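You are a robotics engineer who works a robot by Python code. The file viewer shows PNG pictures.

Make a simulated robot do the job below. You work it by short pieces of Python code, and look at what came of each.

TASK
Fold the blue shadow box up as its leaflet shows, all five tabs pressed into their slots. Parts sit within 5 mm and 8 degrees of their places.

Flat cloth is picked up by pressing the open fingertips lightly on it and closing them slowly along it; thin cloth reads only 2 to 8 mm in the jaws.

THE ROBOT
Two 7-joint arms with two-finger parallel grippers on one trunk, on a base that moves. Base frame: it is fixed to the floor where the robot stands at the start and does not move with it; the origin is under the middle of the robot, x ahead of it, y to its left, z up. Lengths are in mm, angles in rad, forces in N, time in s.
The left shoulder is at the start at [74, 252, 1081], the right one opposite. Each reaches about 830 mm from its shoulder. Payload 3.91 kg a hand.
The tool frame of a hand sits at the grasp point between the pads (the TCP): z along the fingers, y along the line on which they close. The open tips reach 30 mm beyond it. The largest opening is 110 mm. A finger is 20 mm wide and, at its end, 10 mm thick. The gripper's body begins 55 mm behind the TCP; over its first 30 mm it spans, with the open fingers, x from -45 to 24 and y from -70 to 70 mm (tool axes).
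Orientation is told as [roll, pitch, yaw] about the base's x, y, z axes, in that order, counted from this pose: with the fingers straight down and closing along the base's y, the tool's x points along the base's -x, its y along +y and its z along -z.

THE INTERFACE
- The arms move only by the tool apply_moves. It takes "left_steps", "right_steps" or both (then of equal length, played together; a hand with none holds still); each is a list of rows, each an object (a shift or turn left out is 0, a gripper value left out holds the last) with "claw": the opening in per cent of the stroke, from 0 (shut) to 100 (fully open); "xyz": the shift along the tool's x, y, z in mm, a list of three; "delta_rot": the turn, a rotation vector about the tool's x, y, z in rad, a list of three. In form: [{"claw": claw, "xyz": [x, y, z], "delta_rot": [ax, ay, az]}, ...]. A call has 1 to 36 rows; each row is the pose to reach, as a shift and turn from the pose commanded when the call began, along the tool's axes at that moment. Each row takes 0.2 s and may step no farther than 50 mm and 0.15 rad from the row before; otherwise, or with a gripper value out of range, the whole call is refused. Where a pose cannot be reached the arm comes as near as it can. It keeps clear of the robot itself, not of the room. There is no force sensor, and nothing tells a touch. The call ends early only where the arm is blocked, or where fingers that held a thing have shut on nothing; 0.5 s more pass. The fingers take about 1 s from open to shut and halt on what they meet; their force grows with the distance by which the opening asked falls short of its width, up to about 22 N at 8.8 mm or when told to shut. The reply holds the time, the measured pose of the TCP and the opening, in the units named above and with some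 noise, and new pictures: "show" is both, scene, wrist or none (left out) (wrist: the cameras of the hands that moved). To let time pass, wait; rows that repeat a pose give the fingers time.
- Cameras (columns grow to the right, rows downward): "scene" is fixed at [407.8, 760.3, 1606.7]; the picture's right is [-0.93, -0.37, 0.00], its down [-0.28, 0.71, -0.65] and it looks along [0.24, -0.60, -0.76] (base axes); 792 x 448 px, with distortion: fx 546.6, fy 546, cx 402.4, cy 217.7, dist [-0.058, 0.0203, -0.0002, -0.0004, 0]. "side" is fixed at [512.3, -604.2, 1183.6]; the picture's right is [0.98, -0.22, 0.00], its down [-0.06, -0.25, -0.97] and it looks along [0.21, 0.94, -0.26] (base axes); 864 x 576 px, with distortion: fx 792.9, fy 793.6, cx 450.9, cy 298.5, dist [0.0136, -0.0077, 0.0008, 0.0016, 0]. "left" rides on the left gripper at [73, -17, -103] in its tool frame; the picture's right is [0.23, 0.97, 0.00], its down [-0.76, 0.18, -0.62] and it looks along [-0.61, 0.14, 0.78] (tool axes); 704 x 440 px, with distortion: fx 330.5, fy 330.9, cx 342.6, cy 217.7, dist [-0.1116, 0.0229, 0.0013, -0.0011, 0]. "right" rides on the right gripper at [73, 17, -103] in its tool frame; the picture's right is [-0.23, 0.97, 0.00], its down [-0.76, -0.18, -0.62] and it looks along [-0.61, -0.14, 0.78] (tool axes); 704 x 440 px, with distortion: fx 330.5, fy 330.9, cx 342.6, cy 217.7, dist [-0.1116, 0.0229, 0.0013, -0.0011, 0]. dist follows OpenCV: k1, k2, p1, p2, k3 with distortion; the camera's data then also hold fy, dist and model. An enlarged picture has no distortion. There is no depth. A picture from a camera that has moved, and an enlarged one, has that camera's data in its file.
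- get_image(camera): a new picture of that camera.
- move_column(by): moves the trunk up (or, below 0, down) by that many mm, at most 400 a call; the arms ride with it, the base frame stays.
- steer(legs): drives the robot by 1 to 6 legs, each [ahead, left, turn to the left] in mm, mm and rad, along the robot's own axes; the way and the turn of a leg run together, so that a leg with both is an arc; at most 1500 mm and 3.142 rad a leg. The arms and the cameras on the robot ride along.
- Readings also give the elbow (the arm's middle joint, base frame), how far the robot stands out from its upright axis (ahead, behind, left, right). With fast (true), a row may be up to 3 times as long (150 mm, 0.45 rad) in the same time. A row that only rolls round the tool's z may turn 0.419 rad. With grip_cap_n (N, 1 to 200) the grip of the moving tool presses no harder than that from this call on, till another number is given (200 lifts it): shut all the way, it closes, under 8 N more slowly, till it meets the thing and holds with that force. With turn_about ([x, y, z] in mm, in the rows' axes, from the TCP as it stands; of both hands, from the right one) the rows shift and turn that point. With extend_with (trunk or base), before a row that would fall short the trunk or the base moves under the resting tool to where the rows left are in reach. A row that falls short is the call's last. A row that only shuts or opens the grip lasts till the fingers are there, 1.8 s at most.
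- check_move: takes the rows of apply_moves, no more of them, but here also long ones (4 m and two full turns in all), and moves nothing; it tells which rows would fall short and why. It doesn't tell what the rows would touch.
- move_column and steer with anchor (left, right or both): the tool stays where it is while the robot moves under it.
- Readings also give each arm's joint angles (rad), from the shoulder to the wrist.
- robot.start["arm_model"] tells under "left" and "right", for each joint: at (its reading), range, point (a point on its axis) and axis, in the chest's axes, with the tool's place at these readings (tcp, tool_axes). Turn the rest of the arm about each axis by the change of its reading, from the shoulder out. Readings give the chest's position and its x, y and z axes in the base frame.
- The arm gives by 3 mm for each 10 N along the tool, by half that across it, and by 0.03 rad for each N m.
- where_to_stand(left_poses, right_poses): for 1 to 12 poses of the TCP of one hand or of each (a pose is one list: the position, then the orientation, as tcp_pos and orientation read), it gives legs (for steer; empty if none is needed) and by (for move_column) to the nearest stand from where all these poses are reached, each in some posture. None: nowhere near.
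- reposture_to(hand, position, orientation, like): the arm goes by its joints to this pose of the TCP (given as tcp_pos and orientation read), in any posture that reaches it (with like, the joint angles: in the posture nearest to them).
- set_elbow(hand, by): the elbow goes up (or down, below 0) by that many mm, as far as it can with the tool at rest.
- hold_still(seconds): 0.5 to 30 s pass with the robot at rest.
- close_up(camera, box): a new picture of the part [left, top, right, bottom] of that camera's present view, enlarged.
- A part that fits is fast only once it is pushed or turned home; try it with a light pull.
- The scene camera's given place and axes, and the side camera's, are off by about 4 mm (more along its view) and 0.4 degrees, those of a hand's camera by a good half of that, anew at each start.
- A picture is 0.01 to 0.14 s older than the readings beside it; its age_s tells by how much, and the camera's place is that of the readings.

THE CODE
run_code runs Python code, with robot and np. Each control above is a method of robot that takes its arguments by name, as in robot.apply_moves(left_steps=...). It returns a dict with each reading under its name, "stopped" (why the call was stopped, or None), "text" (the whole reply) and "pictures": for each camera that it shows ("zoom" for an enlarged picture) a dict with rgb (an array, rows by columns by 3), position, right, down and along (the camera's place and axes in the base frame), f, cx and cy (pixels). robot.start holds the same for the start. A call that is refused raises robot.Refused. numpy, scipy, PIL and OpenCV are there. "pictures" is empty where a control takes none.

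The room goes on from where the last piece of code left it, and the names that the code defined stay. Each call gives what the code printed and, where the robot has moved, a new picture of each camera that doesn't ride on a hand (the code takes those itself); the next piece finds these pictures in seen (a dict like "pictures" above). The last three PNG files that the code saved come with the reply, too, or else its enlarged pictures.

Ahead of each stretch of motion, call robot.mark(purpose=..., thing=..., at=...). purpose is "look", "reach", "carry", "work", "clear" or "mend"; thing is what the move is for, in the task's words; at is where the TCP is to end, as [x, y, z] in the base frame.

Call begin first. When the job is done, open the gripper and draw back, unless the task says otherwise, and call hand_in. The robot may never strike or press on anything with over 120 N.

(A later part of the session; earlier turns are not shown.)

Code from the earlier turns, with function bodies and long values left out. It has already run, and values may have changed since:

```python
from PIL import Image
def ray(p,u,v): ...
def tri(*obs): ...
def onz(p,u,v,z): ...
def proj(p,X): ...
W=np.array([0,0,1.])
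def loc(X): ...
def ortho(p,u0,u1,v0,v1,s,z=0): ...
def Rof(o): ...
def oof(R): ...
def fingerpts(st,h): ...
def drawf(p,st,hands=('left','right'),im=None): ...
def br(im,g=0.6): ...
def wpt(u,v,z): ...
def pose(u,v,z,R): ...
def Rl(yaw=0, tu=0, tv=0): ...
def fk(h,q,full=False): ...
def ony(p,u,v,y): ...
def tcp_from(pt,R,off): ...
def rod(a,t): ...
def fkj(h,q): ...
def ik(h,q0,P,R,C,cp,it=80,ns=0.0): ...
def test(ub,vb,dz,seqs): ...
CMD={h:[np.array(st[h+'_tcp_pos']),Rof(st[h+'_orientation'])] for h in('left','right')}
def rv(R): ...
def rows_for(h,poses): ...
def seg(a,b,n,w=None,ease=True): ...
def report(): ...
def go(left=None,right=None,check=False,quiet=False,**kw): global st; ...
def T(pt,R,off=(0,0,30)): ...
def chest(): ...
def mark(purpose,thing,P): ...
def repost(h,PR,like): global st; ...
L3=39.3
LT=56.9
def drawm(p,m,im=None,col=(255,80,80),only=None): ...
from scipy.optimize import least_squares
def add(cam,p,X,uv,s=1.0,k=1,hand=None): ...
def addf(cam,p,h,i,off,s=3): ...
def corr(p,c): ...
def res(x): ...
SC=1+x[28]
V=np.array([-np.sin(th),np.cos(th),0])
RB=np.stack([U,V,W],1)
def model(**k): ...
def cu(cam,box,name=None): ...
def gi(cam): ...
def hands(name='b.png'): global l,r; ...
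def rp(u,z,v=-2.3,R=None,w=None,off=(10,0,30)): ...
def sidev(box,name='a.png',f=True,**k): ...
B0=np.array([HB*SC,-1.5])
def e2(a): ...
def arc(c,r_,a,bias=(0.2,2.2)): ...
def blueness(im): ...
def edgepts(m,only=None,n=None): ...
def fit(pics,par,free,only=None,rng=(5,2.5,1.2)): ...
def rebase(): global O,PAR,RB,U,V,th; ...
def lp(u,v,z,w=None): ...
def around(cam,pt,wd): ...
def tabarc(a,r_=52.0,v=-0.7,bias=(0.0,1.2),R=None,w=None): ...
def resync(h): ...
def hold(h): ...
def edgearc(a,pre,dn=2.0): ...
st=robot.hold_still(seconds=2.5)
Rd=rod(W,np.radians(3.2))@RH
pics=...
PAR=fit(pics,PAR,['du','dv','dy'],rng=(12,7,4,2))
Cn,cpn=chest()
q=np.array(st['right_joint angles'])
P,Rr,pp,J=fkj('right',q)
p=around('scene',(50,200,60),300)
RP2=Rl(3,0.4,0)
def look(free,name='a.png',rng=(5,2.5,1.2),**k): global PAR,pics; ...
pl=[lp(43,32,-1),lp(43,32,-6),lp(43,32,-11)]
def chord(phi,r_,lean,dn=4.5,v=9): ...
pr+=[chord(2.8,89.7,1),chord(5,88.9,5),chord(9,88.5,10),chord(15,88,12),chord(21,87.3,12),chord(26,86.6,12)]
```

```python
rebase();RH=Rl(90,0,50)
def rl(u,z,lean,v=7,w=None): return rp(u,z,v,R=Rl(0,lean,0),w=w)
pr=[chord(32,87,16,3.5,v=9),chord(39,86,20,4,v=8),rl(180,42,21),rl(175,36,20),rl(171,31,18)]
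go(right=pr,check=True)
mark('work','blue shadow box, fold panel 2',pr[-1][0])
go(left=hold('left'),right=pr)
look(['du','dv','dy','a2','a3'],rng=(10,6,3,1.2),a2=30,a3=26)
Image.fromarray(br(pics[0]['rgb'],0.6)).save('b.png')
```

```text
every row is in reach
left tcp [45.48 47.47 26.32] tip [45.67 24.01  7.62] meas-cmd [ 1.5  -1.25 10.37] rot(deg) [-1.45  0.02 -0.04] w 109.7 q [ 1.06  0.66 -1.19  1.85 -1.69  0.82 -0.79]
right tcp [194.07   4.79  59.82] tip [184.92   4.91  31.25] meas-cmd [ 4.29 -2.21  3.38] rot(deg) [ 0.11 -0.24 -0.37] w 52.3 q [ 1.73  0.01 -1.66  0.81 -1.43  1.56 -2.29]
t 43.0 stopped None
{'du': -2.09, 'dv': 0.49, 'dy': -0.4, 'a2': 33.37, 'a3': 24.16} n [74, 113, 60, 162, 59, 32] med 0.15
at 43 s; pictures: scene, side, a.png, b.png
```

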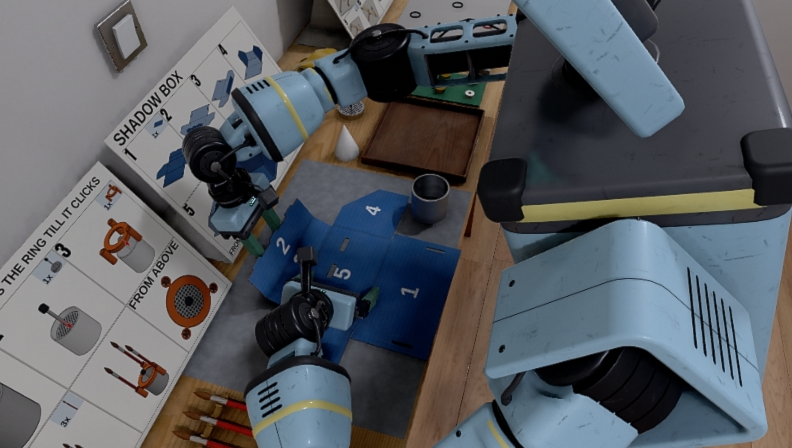

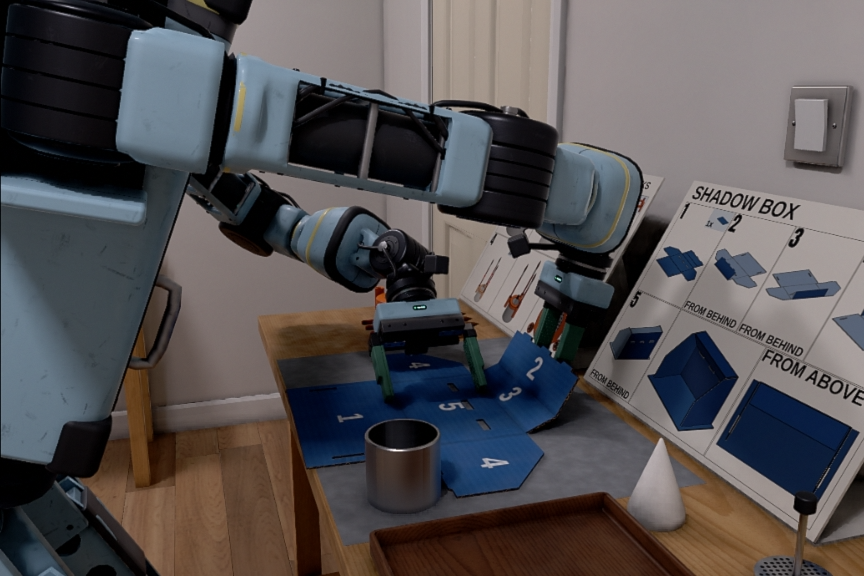

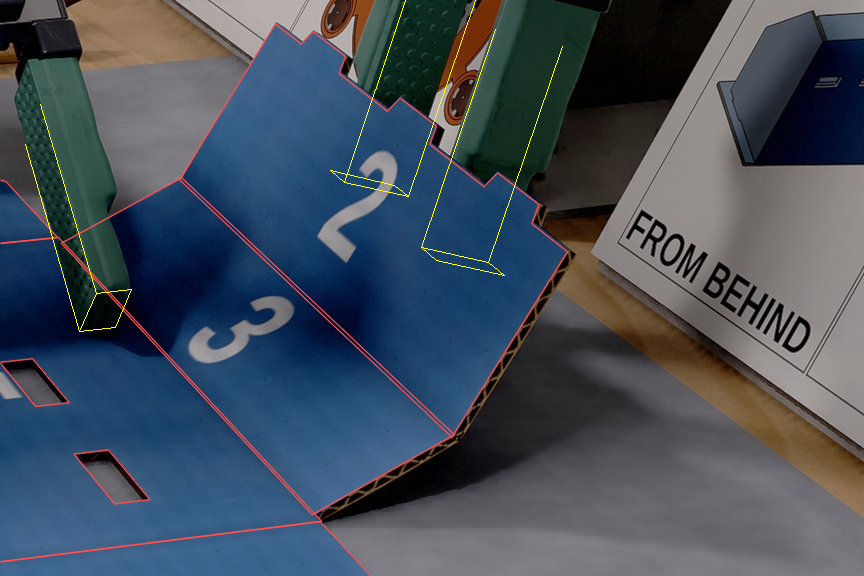

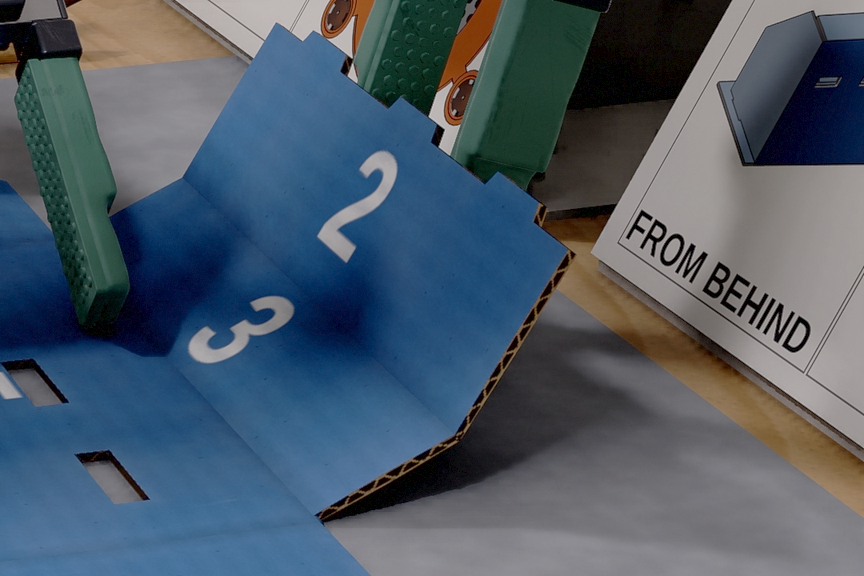

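```python
rebase();RH=Rl(90,0,50);report()
pl=[lp(52,33,-10),lp(59,34,-9),lp(66,35,-9),lp(72,36,-9),lp(76,37,-9)]
pr=[rl(174.5,32.5,18),rl(175.5,33,17),rl(176,32.5,16),rl(176,32,15),rl(175,32,14)]
mark('work','blue shadow box, hold panel 3 flat',pl[-1][0])
go(left=pl,right=pr)
look(['du','dv','dy','a2','a3'],rng=(12,7,3,1.2),a2=62,a3=6)
Image.fromarray(br(pics[0]['rgb'],0.6)).save('b.png')
```

```text
left tcp [47.25 47.31 26.32] tip [47.6  23.85  7.62] meas-cmd [ 1.51 -1.24 10.37] rot(deg) [-1.45  0.01 -0.04] w 109.7 q [ 1.06  0.66 -1.19  1.85 -1.69  0.82 -0.79]
right tcp [196.13   5.66  59.82] tip [186.98   5.71  31.25] meas-cmd [ 4.3  -2.18  3.38] rot(deg) [ 0.11 -0.24 -0.37] w 52.3 q [ 1.73  0.01 -1.66  0.81 -1.43  1.56 -2.29]
t 43.0 stopped None
left tcp [69.72 50.47 26.22] tip [69.3  27.03  7.5 ] meas-cmd [-6.28 -3.08  8.27] rot(deg) [-1.39  0.05 -1.  ] w 107.1 q [ 1.09  0.62 -1.17  1.75 -1.59  0.87 -0.9 ]
right tcp [193.19   6.67  60.82] tip [185.95   6.7   31.71] meas-cmd [ 1.23 -0.33  2.13] rot(deg) [-0.   -0.02 -0.22] w 52.3 q [ 1.74  0.06 -1.67  0.94 -1.47  1.5  -2.21]
t 44.6 stopped None
{'du': 6.32, 'dv': 1.28, 'dy': -0.47, 'a2': 48.93, 'a3': 20.97} n [82, 144, 66, 169, 44, 30] med 0.21
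at 45 s; pictures: scene, side, a.png, b.png
```

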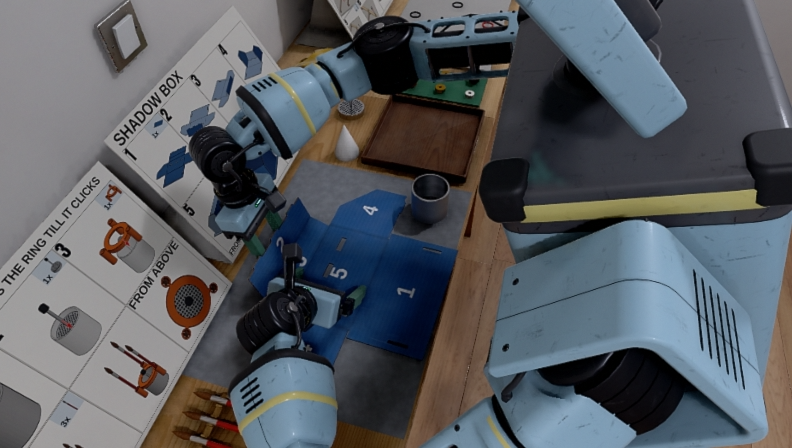

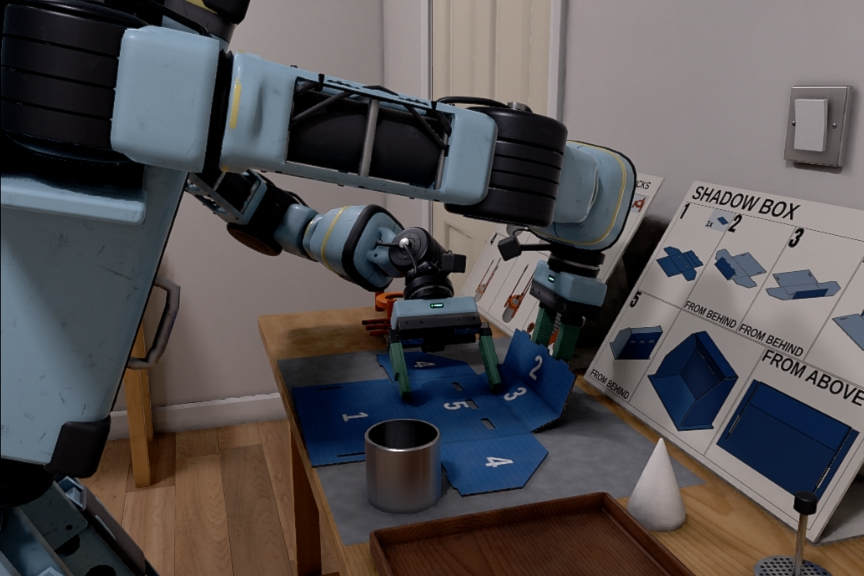

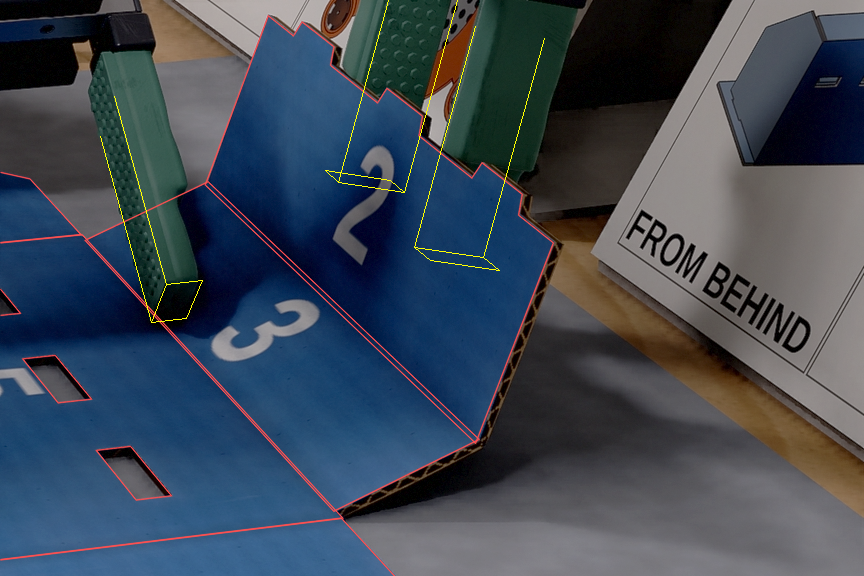

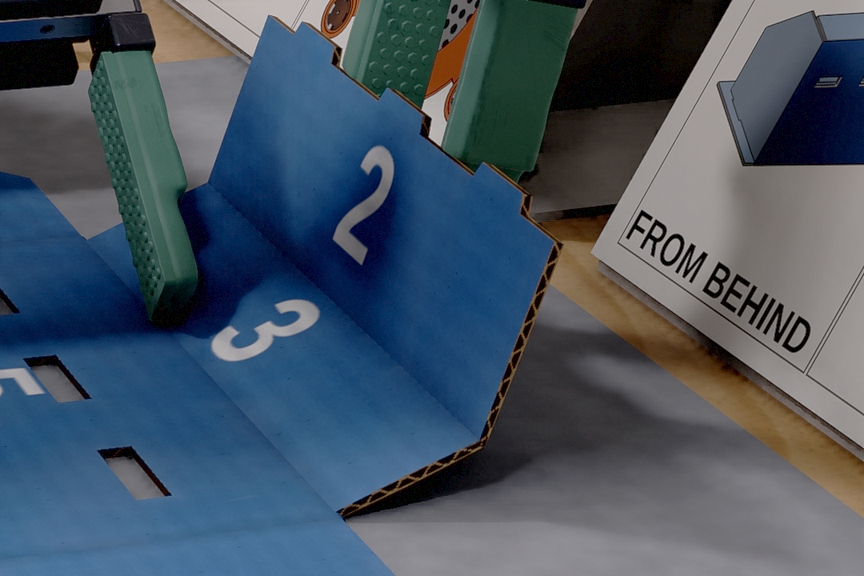

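```python
rebase();RH=Rl(90,0,50)
pl=[lp(66,35,-3),lp(66,35,3),lp(71,36,7),lp(75,37,7),lp(75,37,2),lp(74.5,37,-3),lp(74,37,-8)]
pr=[rl(169,32,14,6.5),rl(170,31,13,6.5),rl(170,30,12,6.5),rl(170,30,12,6.5),rl(170,30,12,6.5),rl(169,30,11,6.5),rl(168,30,10,6.5)]
mark('work','blue shadow box, hold panel 3 flat',pl[-1][0])
go(left=pl,right=pr)
look(['du','dv','dy','a2','a3'],rng=(12,7,3,1.2),a2=75,a3=3)
Image.fromarray(br(pics[0]['rgb'],0.6)).save('b.png')
```

```text
left tcp [73.78 52.85 26.32] tip [74.08 29.5   7.49] meas-cmd [-0.22 -0.7   7.37] rot(deg) [-1.13 -1.18 -0.23] w 109.0 q [ 1.1   0.61 -1.16  1.73 -1.59  0.87 -0.93]
right tcp [181.8    5.51  55.92] tip [176.58   5.38  26.38] meas-cmd [-1.26 -0.99 -1.89] rot(deg) [-0.28  0.03 -0.22] w 51.9 q [ 1.75  0.1  -1.69  1.04 -1.52  1.45 -2.13]
t 46.5 stopped None
{'du': -3.29, 'dv': 1.53, 'dy': -0.7, 'a2': 62.62, 'a3': 9.05} n [78, 144, 60, 154, 49, 31] med 0.19
at 47 s; pictures: scene, side, a.png, b.png
```

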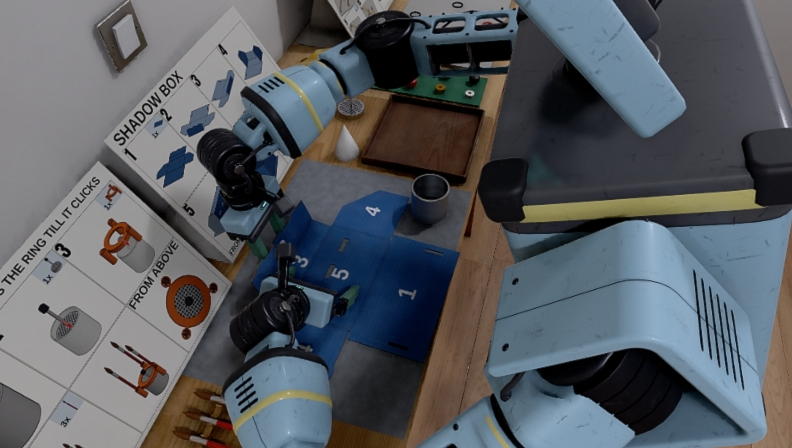

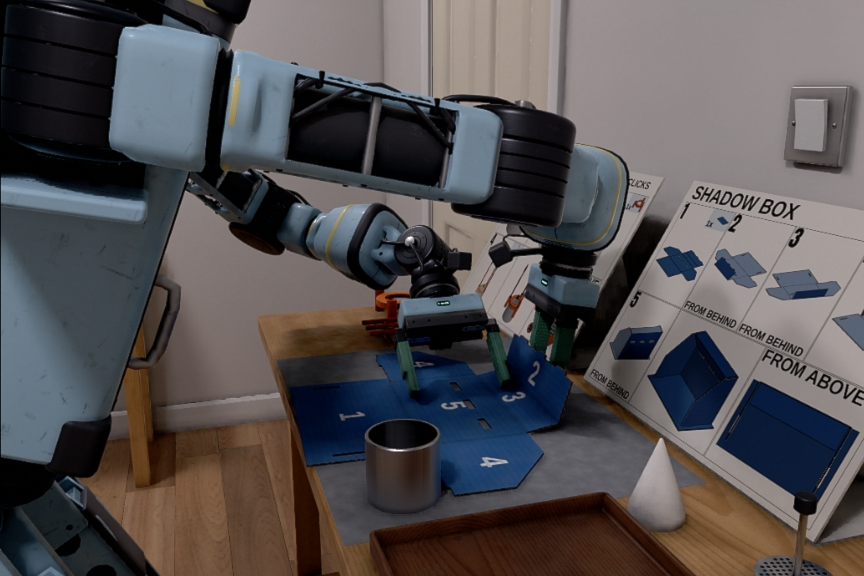

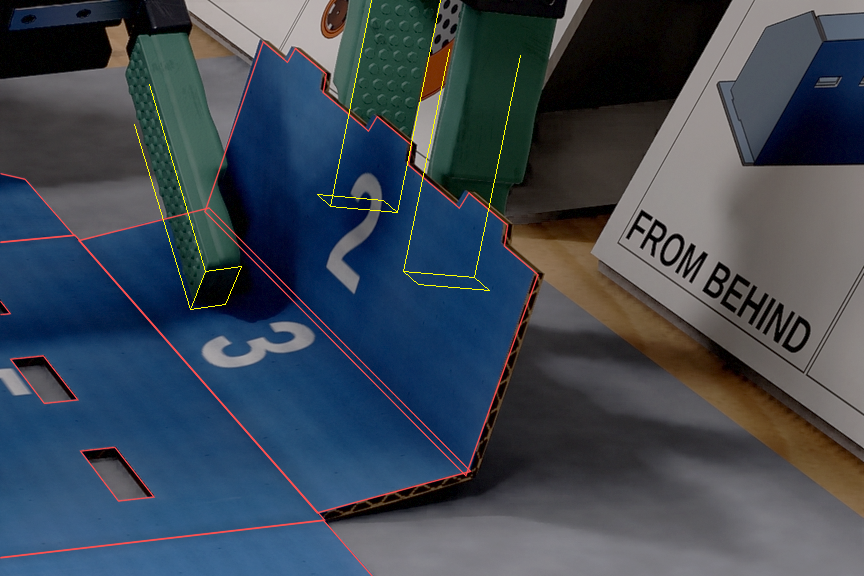

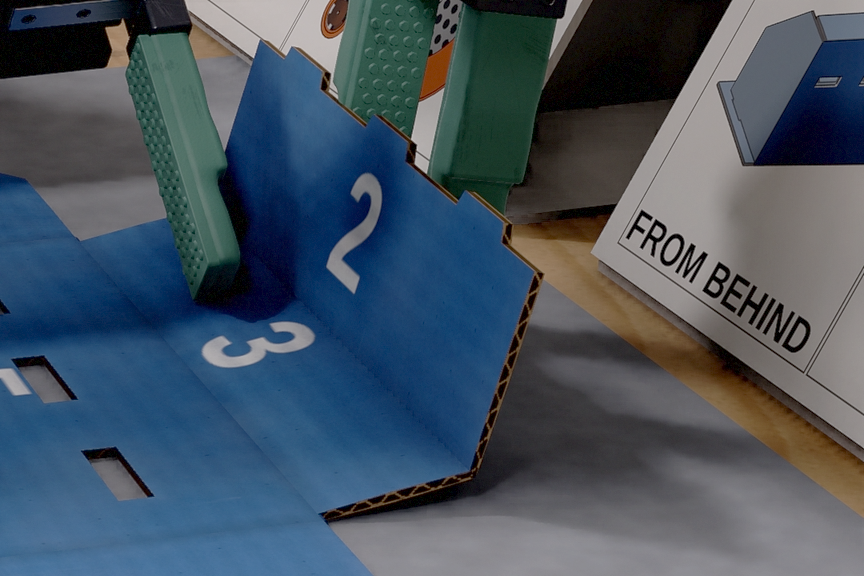

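```python
rebase();RH=Rl(90,0,50);report()
RHt=rod(V,np.radians(2.2))@RH
def lpt(u,v,z,R,w=None): return (*T((u,v,z),R,(-10,0,30)),w)
pl=[lpt(77,36.5,-9.5,RHt)]
pr=[rl(170,31,9,7),rl(167,32,6,6.5),rl(163,33,3,6),rl(159,34,0,5.5),rl(156,34,-2,5)]
mark('work','blue shadow box, fold panel 2',pr[-1][0])
go(left=pl,right=pr,grip_cap_n=200)
look(['du','dv','dy','a2','a3'],rng=(10,6,3,1.2),a2=88,a3=6)
Image.fromarray(br(pics[0]['rgb'],0.6)).save('b.png');hands('c.png')
```

```text
left tcp [76.44 52.26 26.32] tip [77.03 28.91  7.49] meas-cmd [-0.22 -0.7   7.37] rot(deg) [-1.11 -1.2  -0.23] w 109.0 q [ 1.1   0.61 -1.16  1.73 -1.59  0.87 -0.93]
right tcp [185.04   6.24  55.92] tip [179.82   6.05  26.38] meas-cmd [-1.24 -1.01 -1.89] rot(deg) [-0.28  0.02 -0.22] w 51.9 q [ 1.75  0.1  -1.69  1.04 -1.52  1.45 -2.13]
t 46.5 stopped None
left tcp [81.04 52.04 27.22] tip [80.9  28.73  8.33] meas-cmd [ 3.   -1.02  9.79] rot(deg) [-1.   -1.87 -0.05] w 109.7 q [ 1.11  0.6  -1.16  1.7  -1.56  0.9  -0.94]
right tcp [166.11   3.96  64.42] tip [167.25   4.05  34.44] meas-cmd [ 1.16 -1.04  0.09] rot(deg) [ 0.17 -0.18 -0.02] w 52.1 q [ 1.81  0.21 -1.77  1.4  -1.7   1.31 -1.84]
t 48.0 stopped None
{'du': 0.02, 'dv': 0.07, 'dy': 0.02, 'a2': 95.64, 'a3': -0.56} n [87, 144, 65, 133, 52, 41] med 0.22
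at 48 s; pictures: scene, side, a.png, b.png, c.png
```

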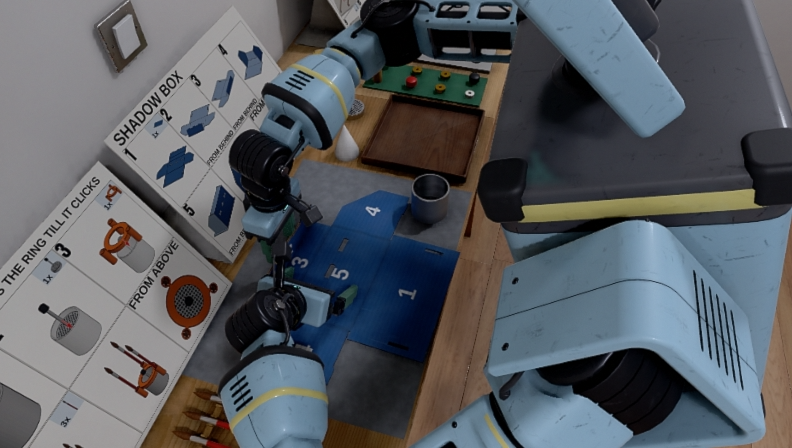

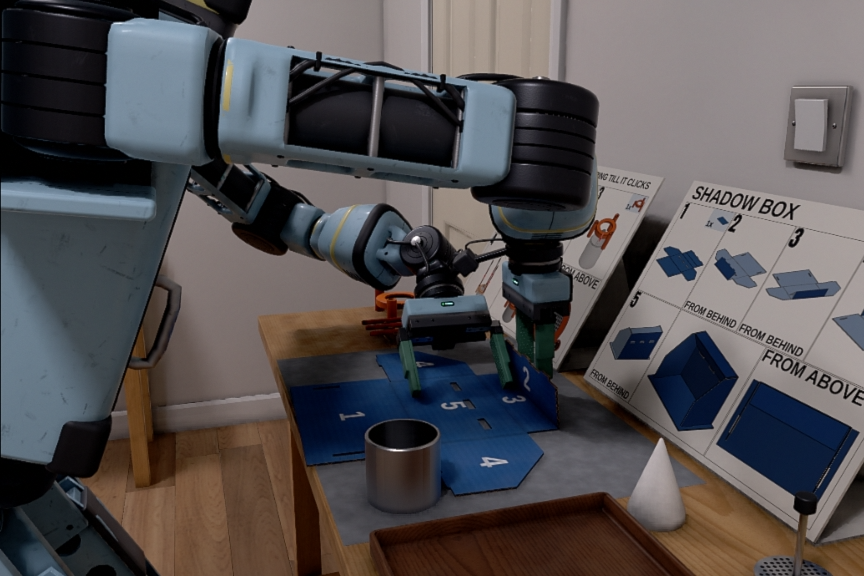

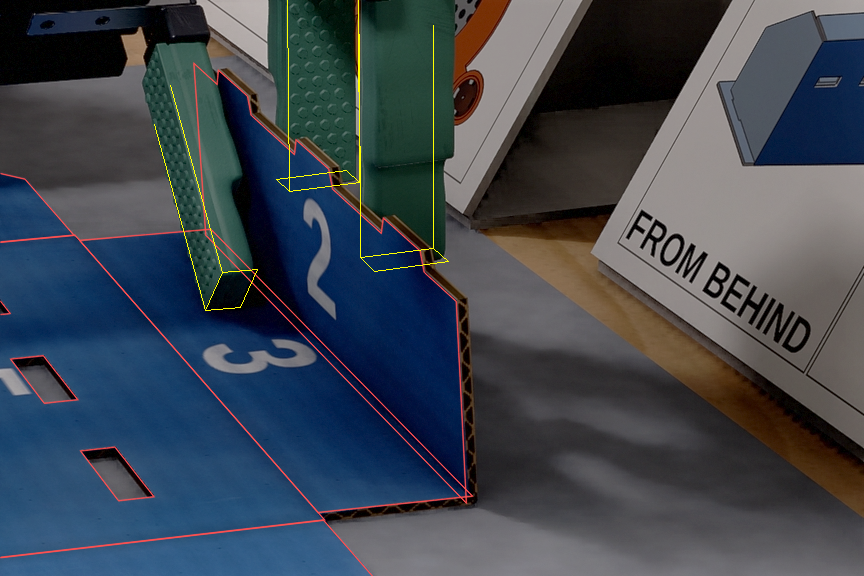

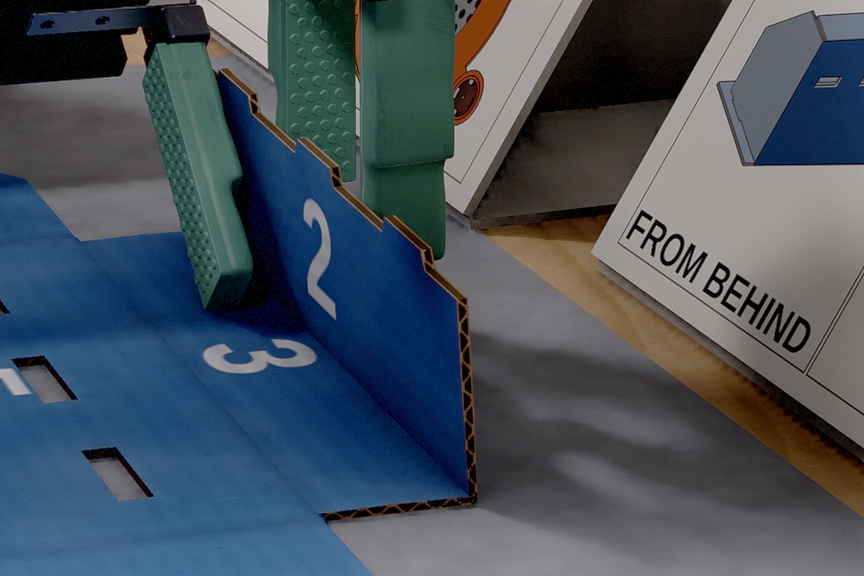

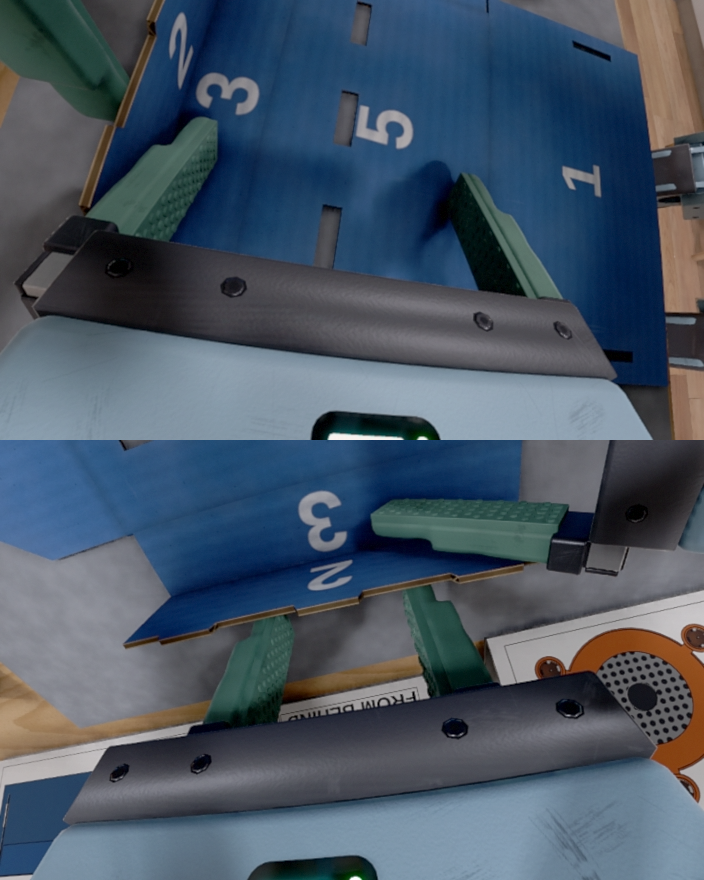

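```python
def face2(a2,a3,s,lean=0,v=3,off=(0,0)):
    p=B0+L3*SC*e2(a3)+s*e2(a2+a3)+1.5*e2(a2+a3-90)+np.array(off);return rl(p[0],p[1],lean,v)
pl=[lp(74,38,-7,20),lp(70,40,-6,20),lp(65,42,-6,20),lp(61,43,-7,20)]
pr=[rl(156,34,-2,5),rl(156,34.5,-1,5),face2(99,0,37,v=4.5),face2(106,0,38,v=4),face2(116,0,38),face2(127,0,38),face2(137,0,38)]
mark('work','blue shadow box, fold panel 2',pr[-1][0])
go(left=pl,right=pr)
look(['du','dv','dy','a2','a3'],rng=(10,6,3,1.2),a2=134,a3=3)
Image.fromarray(br(pics[0]['rgb'],0.6)).save('b.png');hands('c.png')
```

```text
left tcp [62.03 58.57 27.22] tip [62.26 35.25  8.34] meas-cmd [ 1.03 -0.99  7.27] rot(deg) [-0.99 -0.36  0.25] w 20.5 q [ 1.08  0.65 -1.16  1.78 -1.6   0.87 -0.9 ]
right tcp [142.71   0.39  56.82] tip [142.95   0.39  26.82] meas-cmd [ 1.08 -2.61  1.3 ] rot(deg) [-0.   -0.46 -0.2 ] w 52.1 q [ 1.8   0.23 -1.78  1.47 -1.7   1.31 -1.78]
t 49.8 stopped None
{'du': 1.5, 'dv': 0.64, 'dy': -0.11, 'a2': 145.22, 'a3': 2.7} n [17, 56, 17, 74, 110, 76] med 0.22
at 50 s; pictures: scene, side, a.png, b.png, c.png
```

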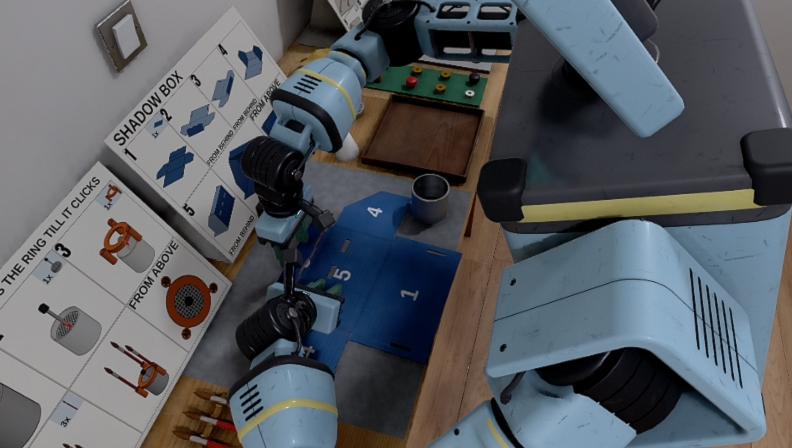

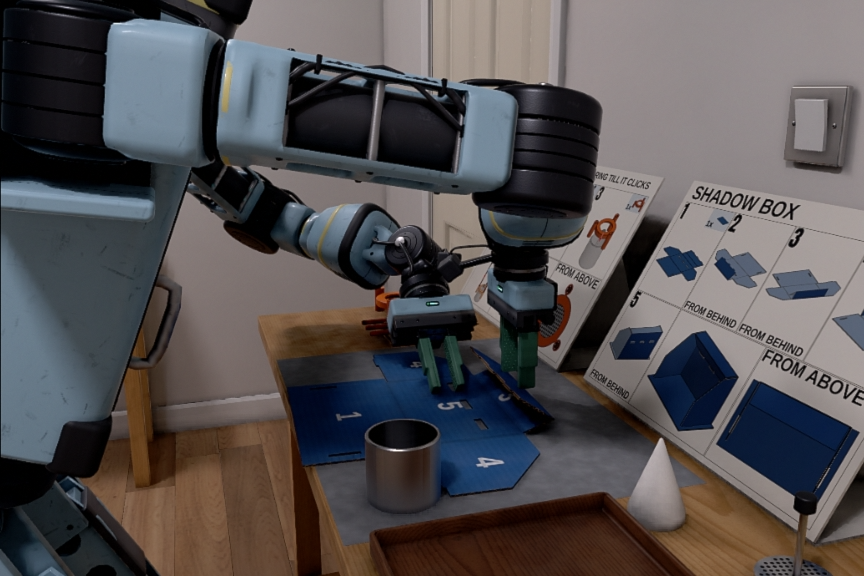

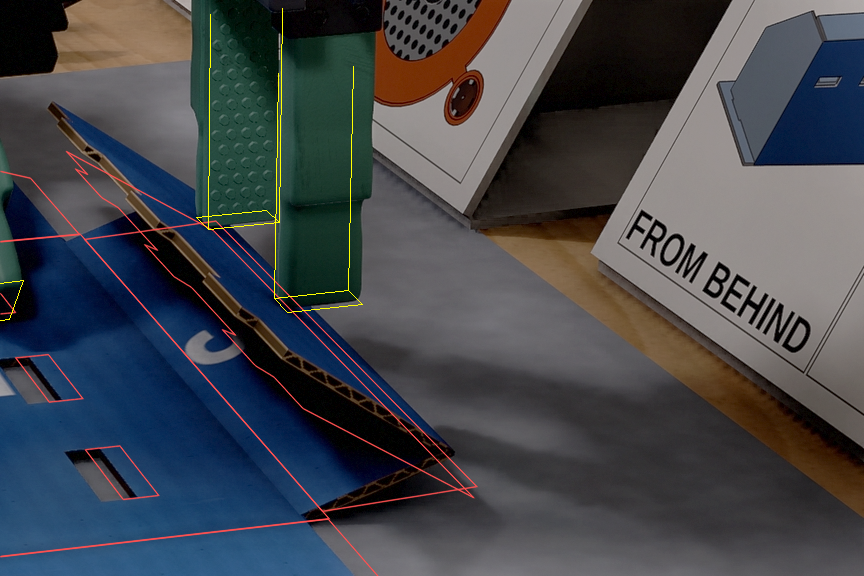

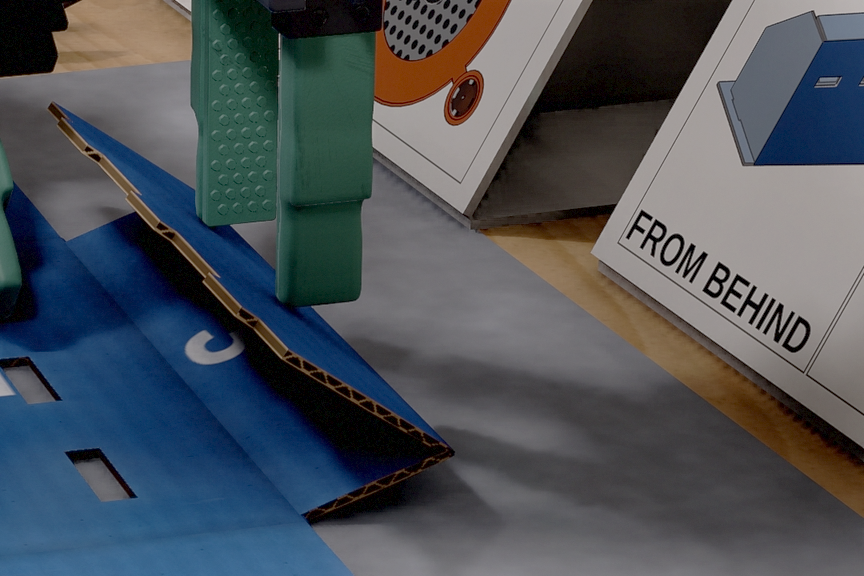

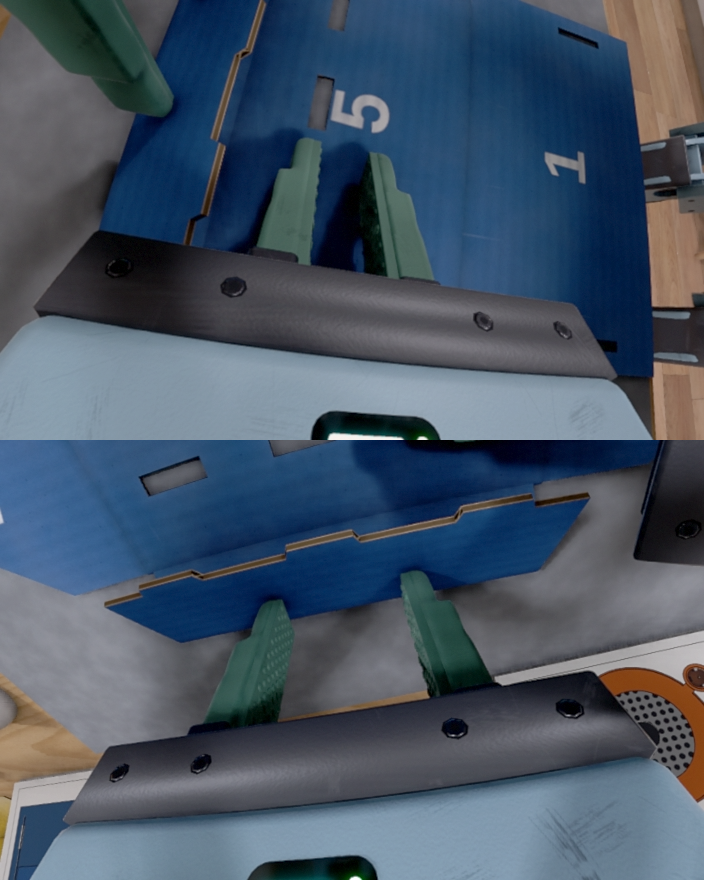

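```python
def fitpts(obs,free,par=None):
    par=dict(PAR if par is None else par)
    def f(x):
        pp={**par,**dict(zip(free,x))};out=[]
        for p,name,i,side,uv in obs:
            X=wpt(*model(side=side,**pp)[name][i]);out+=list((proj(p,X)-uv)*((X-p['position'])@p['along'])/p['f'])
        return np.array(out)
    s=least_squares(f,[par.get(k,0)+0.01 for k in free]);par.update(zip(free,map(float,s.x)))
    print({k:round(par[k],1) for k in free},'res',s.fun.round(1));return par
BASE=['1','s1','s5','4']
PAR.update(du=-4,dv=1,dy=-0.5)
PAR=fit(pics,PAR,['du','dv','dy'],only=BASE)
p=pics[0]
PAR=fitpts([(p,'2',0,0,(450,452)),(p,'2',1,0,(286,355)),(p,'2',14,0,(52,104)),(p,'3',0,0,(306,519))],['a2','a3'])
rebase();RH=Rl(90,0,50);report()
def contact():
    P=np.array(st['right_tcp_pos']);R=Rof(st['right_orientation']);c=loc(P+R@np.array([10,0,30.]))[[0,2]]
    A=B0+[PAR['du'],0]+L3*SC*e2(PAR['a3']);a=PAR['a2']+PAR['a3']
    print('corner',c,'s',round((c-A)@e2(a),1),'gap',round((c-A)@e2(a-90)-1.5,1),'A',A,'tip',A+LT*SC*e2(a))
contact()
```

```text
{'du': -4.02, 'dv': 0.61, 'dy': -0.04} n [33, 120, 51, 108, 8, 24] med 0.15
{'a2': 126.3, 'a3': 17.9} res [-0.1  0.7 -0.1 -0.5 -0.5  0.  -1.3 -0. ]
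left tcp [66.03 58.   27.22] tip [66.27 34.69  8.34] meas-cmd [ 1.03 -0.99  7.27] rot(deg) [-0.99 -0.36  0.25] w 20.5 q [ 1.08  0.65 -1.16  1.78 -1.6   0.87 -0.9 ]
right tcp [146.74  -0.12  56.82] tip [146.98  -0.12  26.82] meas-cmd [ 1.08 -2.61  1.3 ] rot(deg) [-0.   -0.46 -0.2 ] w 52.1 q [ 1.8   0.23 -1.78  1.47 -1.7   1.31 -1.78]
t 49.8 stopped None
corner [136.98  26.74] s 25.2 gap 0.2 A [156.48  10.63] tip [110.14  44.02]
at 50 s; pictures: none, as the robot has not moved
```

```python
pr=[face2(135,14,28),face2(144,9,30),face2(153,4,31),face2(160,0,32)]
mark('work','blue shadow box, fold panel 2',pr[-1][0])
go(left=hold('left'),right=pr)
def look2(name='a.png',box=[440,325,620,445]):
    global PAR,pics
    pics=[cu('side',box),cu('side',[290,345,470,465]),cu('side',[420,400,585,510]),cu('scene',[225,175,475,315]),cu('right',[100,0,600,312]),cu('left',[0,0,400,250])]
    PAR=fit(pics[:4],PAR,['du','dv','dy'],only=BASE,rng=(7,4,2,1.2))
    Image.fromarray(drawm(pics[0],model(**PAR),only=BASE,im=br(pics[0]['rgb'],0.55))).save(name)
look2();hands('c.png')
```

```text
left tcp [65.93 58.   27.22] tip [66.17 34.69  8.34] meas-cmd [ 0.93 -0.98  7.27] rot(deg) [-0.99 -0.36  0.25] w 20.5 q [ 1.08  0.65 -1.16  1.78 -1.6   0.87 -0.9 ]
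right tcp [140.8    1.26  40.92] tip [140.98   1.2   10.92] meas-cmd [ 1.96 -1.74  0.06] rot(deg) [-0.12 -0.34 -0.16] w 52.1 q [ 1.78  0.22 -1.8   1.47 -1.72  1.3  -1.77]
t 51.0 stopped None
{'du': 0.01, 'dv': -0.04, 'dy': -0.01} n [41, 124, 51, 121] med 0.16
at 51 s; pictures: scene, side, a.png, c.png
```

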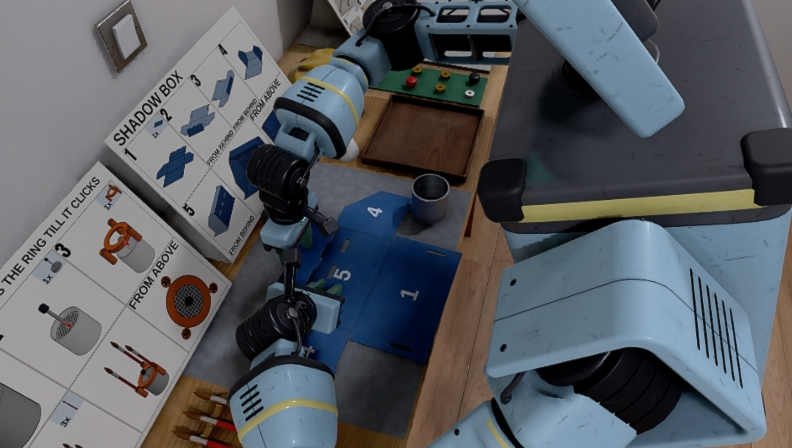

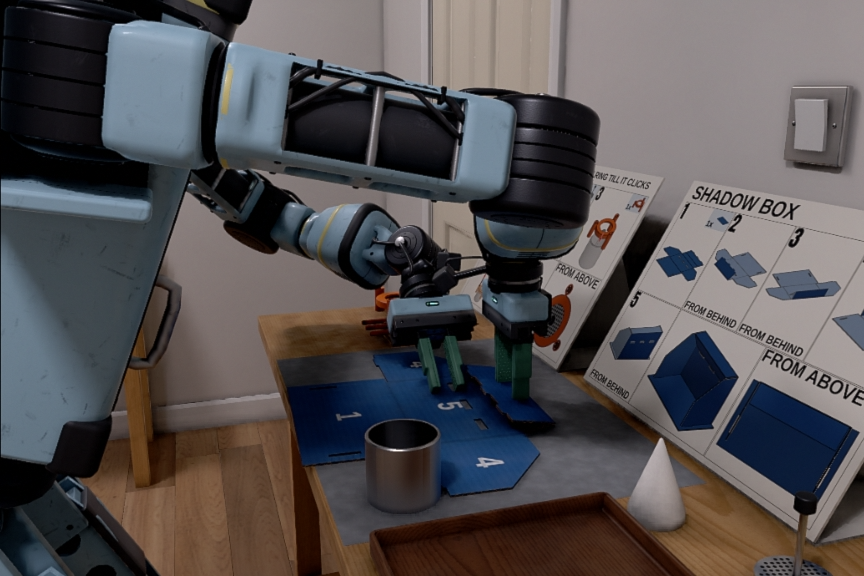

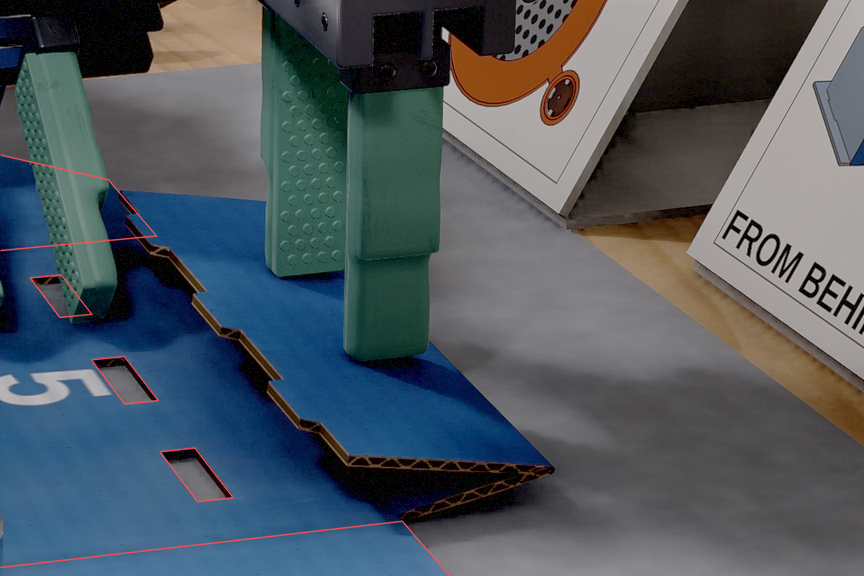

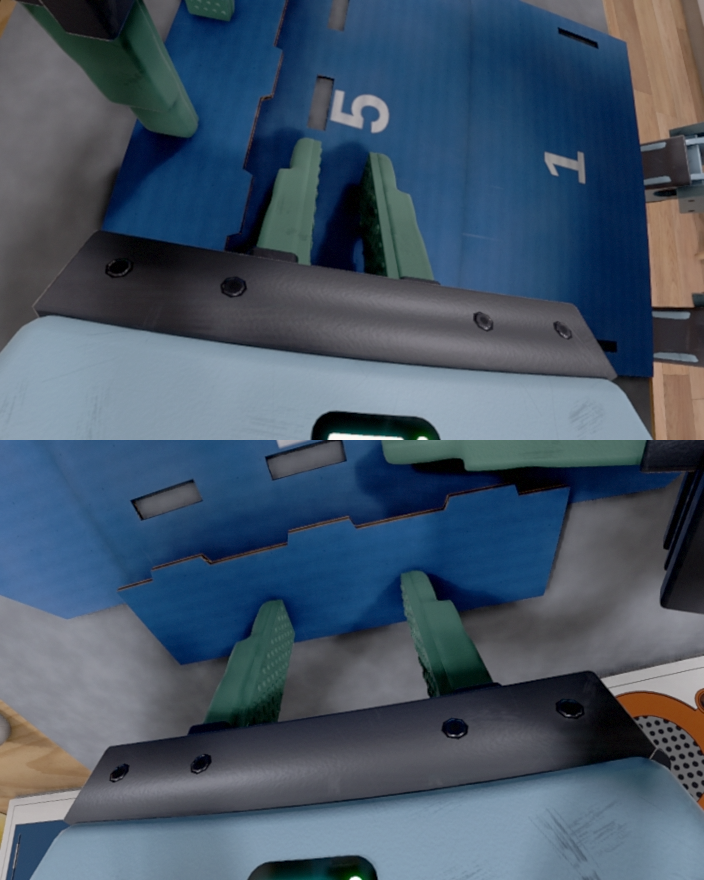

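```python
p=pics[0]
PAR=fitpts([(p,'2',0,0,(550,469)),(p,'2',1,0,(348,461)),(p,'2',14,0,(118,194)),(p,'3',0,0,(404,519))],['a2','a3']);contact()
pr=[rl(134,18,0,3),rl(143,25,2,3),rl(157,26,5,3),rl(168,20,9,3)]
mark('reach','blue shadow box, back of panel 3',pr[-1][0])
go(left=hold('left'),right=pr)
look2();hands('c.png')
```

```text
{'a2': 158.8, 'a3': 12.0} res [-0.2  0.2 -0.4 -0.2 -0.   0.1 -1.8 -0. ]
corner [130.98  10.86] s 26.9 gap -1.6 A [157.55   6.69] tip [101.17  15.83]
left tcp [65.12 57.94 25.12] tip [65.31 34.63  6.24] meas-cmd [ 0.13 -1.04  5.17] rot(deg) [-0.99 -0.36  0.14] w 20.5 q [ 1.08  0.65 -1.16  1.78 -1.59  0.87 -0.91]
right tcp [181.55   1.41  47.42] tip [176.83   1.28  17.79] meas-cmd [-1.02 -1.59 -0.65] rot(deg) [-0.23  0.05  0.16] w 52.1 q [ 1.75  0.13 -1.73  1.12 -1.53  1.4  -2.08]
t 52.3 stopped None
{'du': -0.03, 'dv': -0.04, 'dy': -0.0} n [43, 122, 53, 121] med 0.15
at 52 s; pictures: scene, side, a.png, c.png
```

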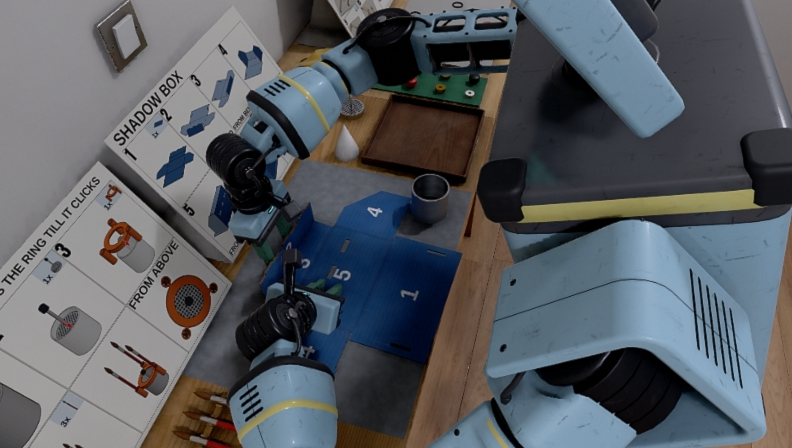

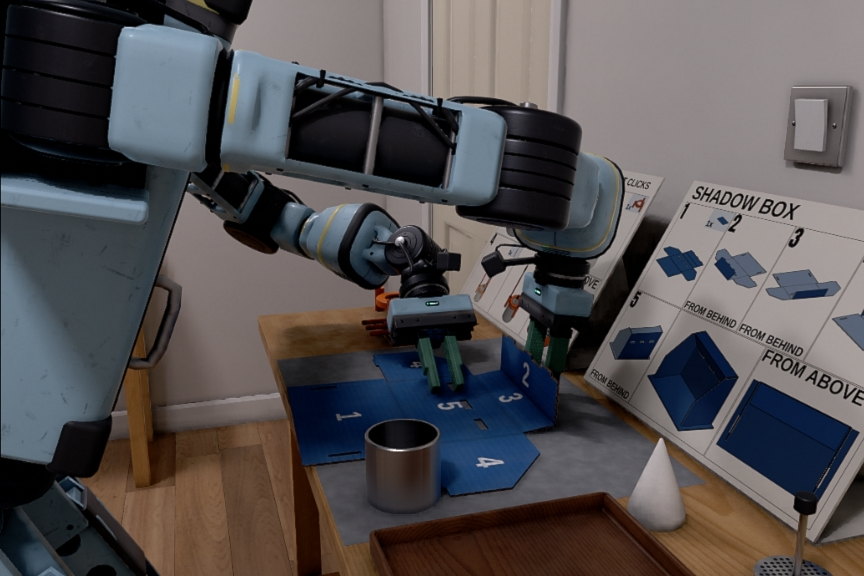

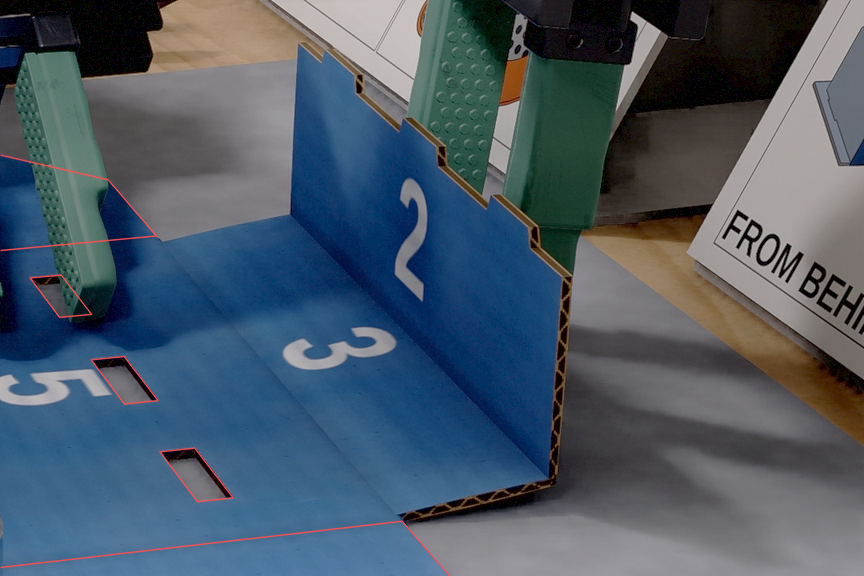

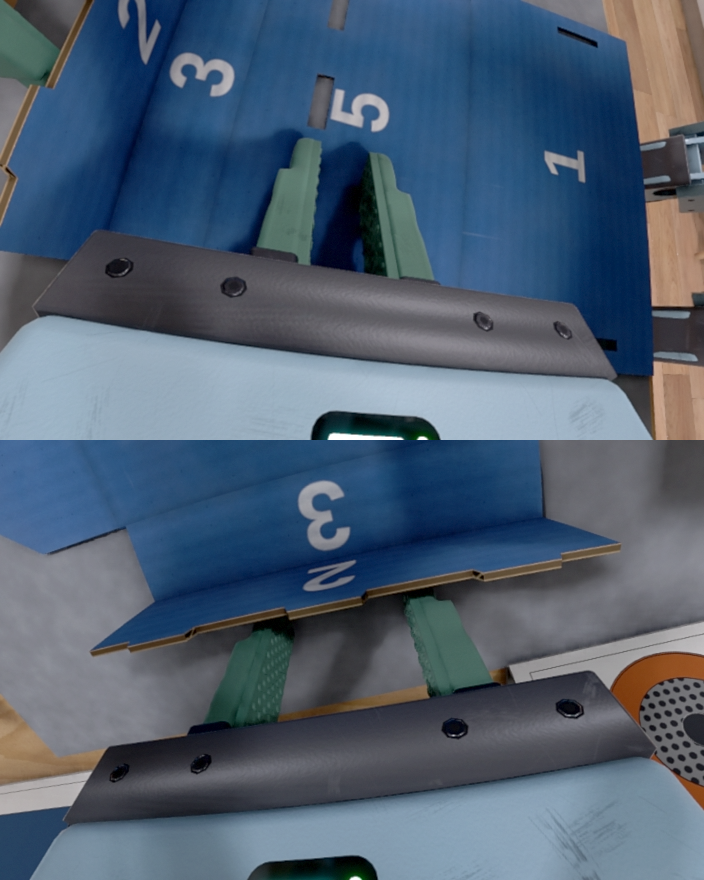

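```python
p=pics[0]
PAR=fitpts([(p,'2',0,0,(552,483)),(p,'2',1,0,(568,276)),(p,'2',14,0,(303,42)),(p,'3',0,0,(404,519))],['a2','a3'],dict(PAR,a2=85,a3=5))
WR=35
def r9(u,z,lean,edge=10,v=2,w=WR,yaw=-90):
    # (u,z): bottom edge of the near finger; edge=10 outer, 0 inner (pad)
    return (*T((u,v,z),Rl(yaw,lean,0),(0,-WR/2-edge,30)),w)
def f9(a2,a3,s,lean,edge=10,off=(0,0),**k):
    p=B0+L3*SC*e2(a3)+s*e2(a2+a3)+1.5*e2(a2+a3-90)+np.array(off);return r9(p[0],p[1],lean,edge,**k)
end=f9(PAR['a2'],PAR['a3'],45,2,off=(5,0))
mid=(wpt(194,2,60),Rl(-14,8,0))
pr=seg(CMD['right'],mid,2,WR,ease=False)+seg(mid,end,10,WR,ease=False)
pl=[lp(65,43,-1,20),lp(62,43,4,30),lp(48,42,6,50),lp(32,41,6,60),lp(23,40,3,60),lp(22,40,-2,60),lp(22,40,-6,60),lp(22,40,-9,60)]
go(left=pl,right=pr,check=True)
mark('reach','blue shadow box, back of panel 2',pr[-1][0])
go(left=pl,right=pr)
pr=[f9(90,5,45,1),f9(102,9,45,3),f9(114,15,45,6),f9(125,22,45,9),f9(134,29,45,11),f9(139,35,36,12,0),f9(141,41,35,12,0)]
mark('work','blue shadow box, fold panels 2 and 3',pr[-1][0])
go(left=hold('left'),right=pr)
look2();hands('c.png')
```

```text
{'a2': 80.3, 'a3': 7.2} res [-0.4 -0.2 -0.1  0.1  0.1  0.1 -1.8 -0. ]
every row is in reach
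left tcp [21.23 55.04 26.02] tip [21.29 31.71  7.16] meas-cmd [-0.77 -1.52  8.07] rot(deg) [-1.05 -0.14  0.03] w 60.2 q [ 1.04  0.72 -1.21  1.93 -1.68  0.81 -0.81]
right tcp [196.05   1.02  77.32] tip [194.94   1.14  47.34] meas-cmd [ 0.93 -0.98 -0.04] rot(deg) [ 0.23  0.12 -0.  ] w 34.9 q [ 1.82  0.16 -1.75  1.22 -1.59  1.36 -0.42]
t 55.3 stopped None
left tcp [21.34 55.13 26.02] tip [21.4  31.8   7.16] meas-cmd [-0.66 -1.42  8.07] rot(deg) [-1.05 -0.14  0.03] w 60.2 q [ 1.04  0.72 -1.21  1.93 -1.68  0.81 -0.81]
right tcp [137.86   0.4   49.92] tip [131.6    0.36  20.58] meas-cmd [ 0.81 -1.6  -0.45] rot(deg) [-0.06  0.03  0.11] w 34.5 q [ 1.75  0.19 -1.74  1.31 -1.5   1.4  -0.39]
t 57.2 stopped None
{'du': -0.0, 'dv': -0.06, 'dy': -0.01} n [50, 109, 50, 120] med 0.15
at 57 s; pictures: scene, side, a.png, c.png
```

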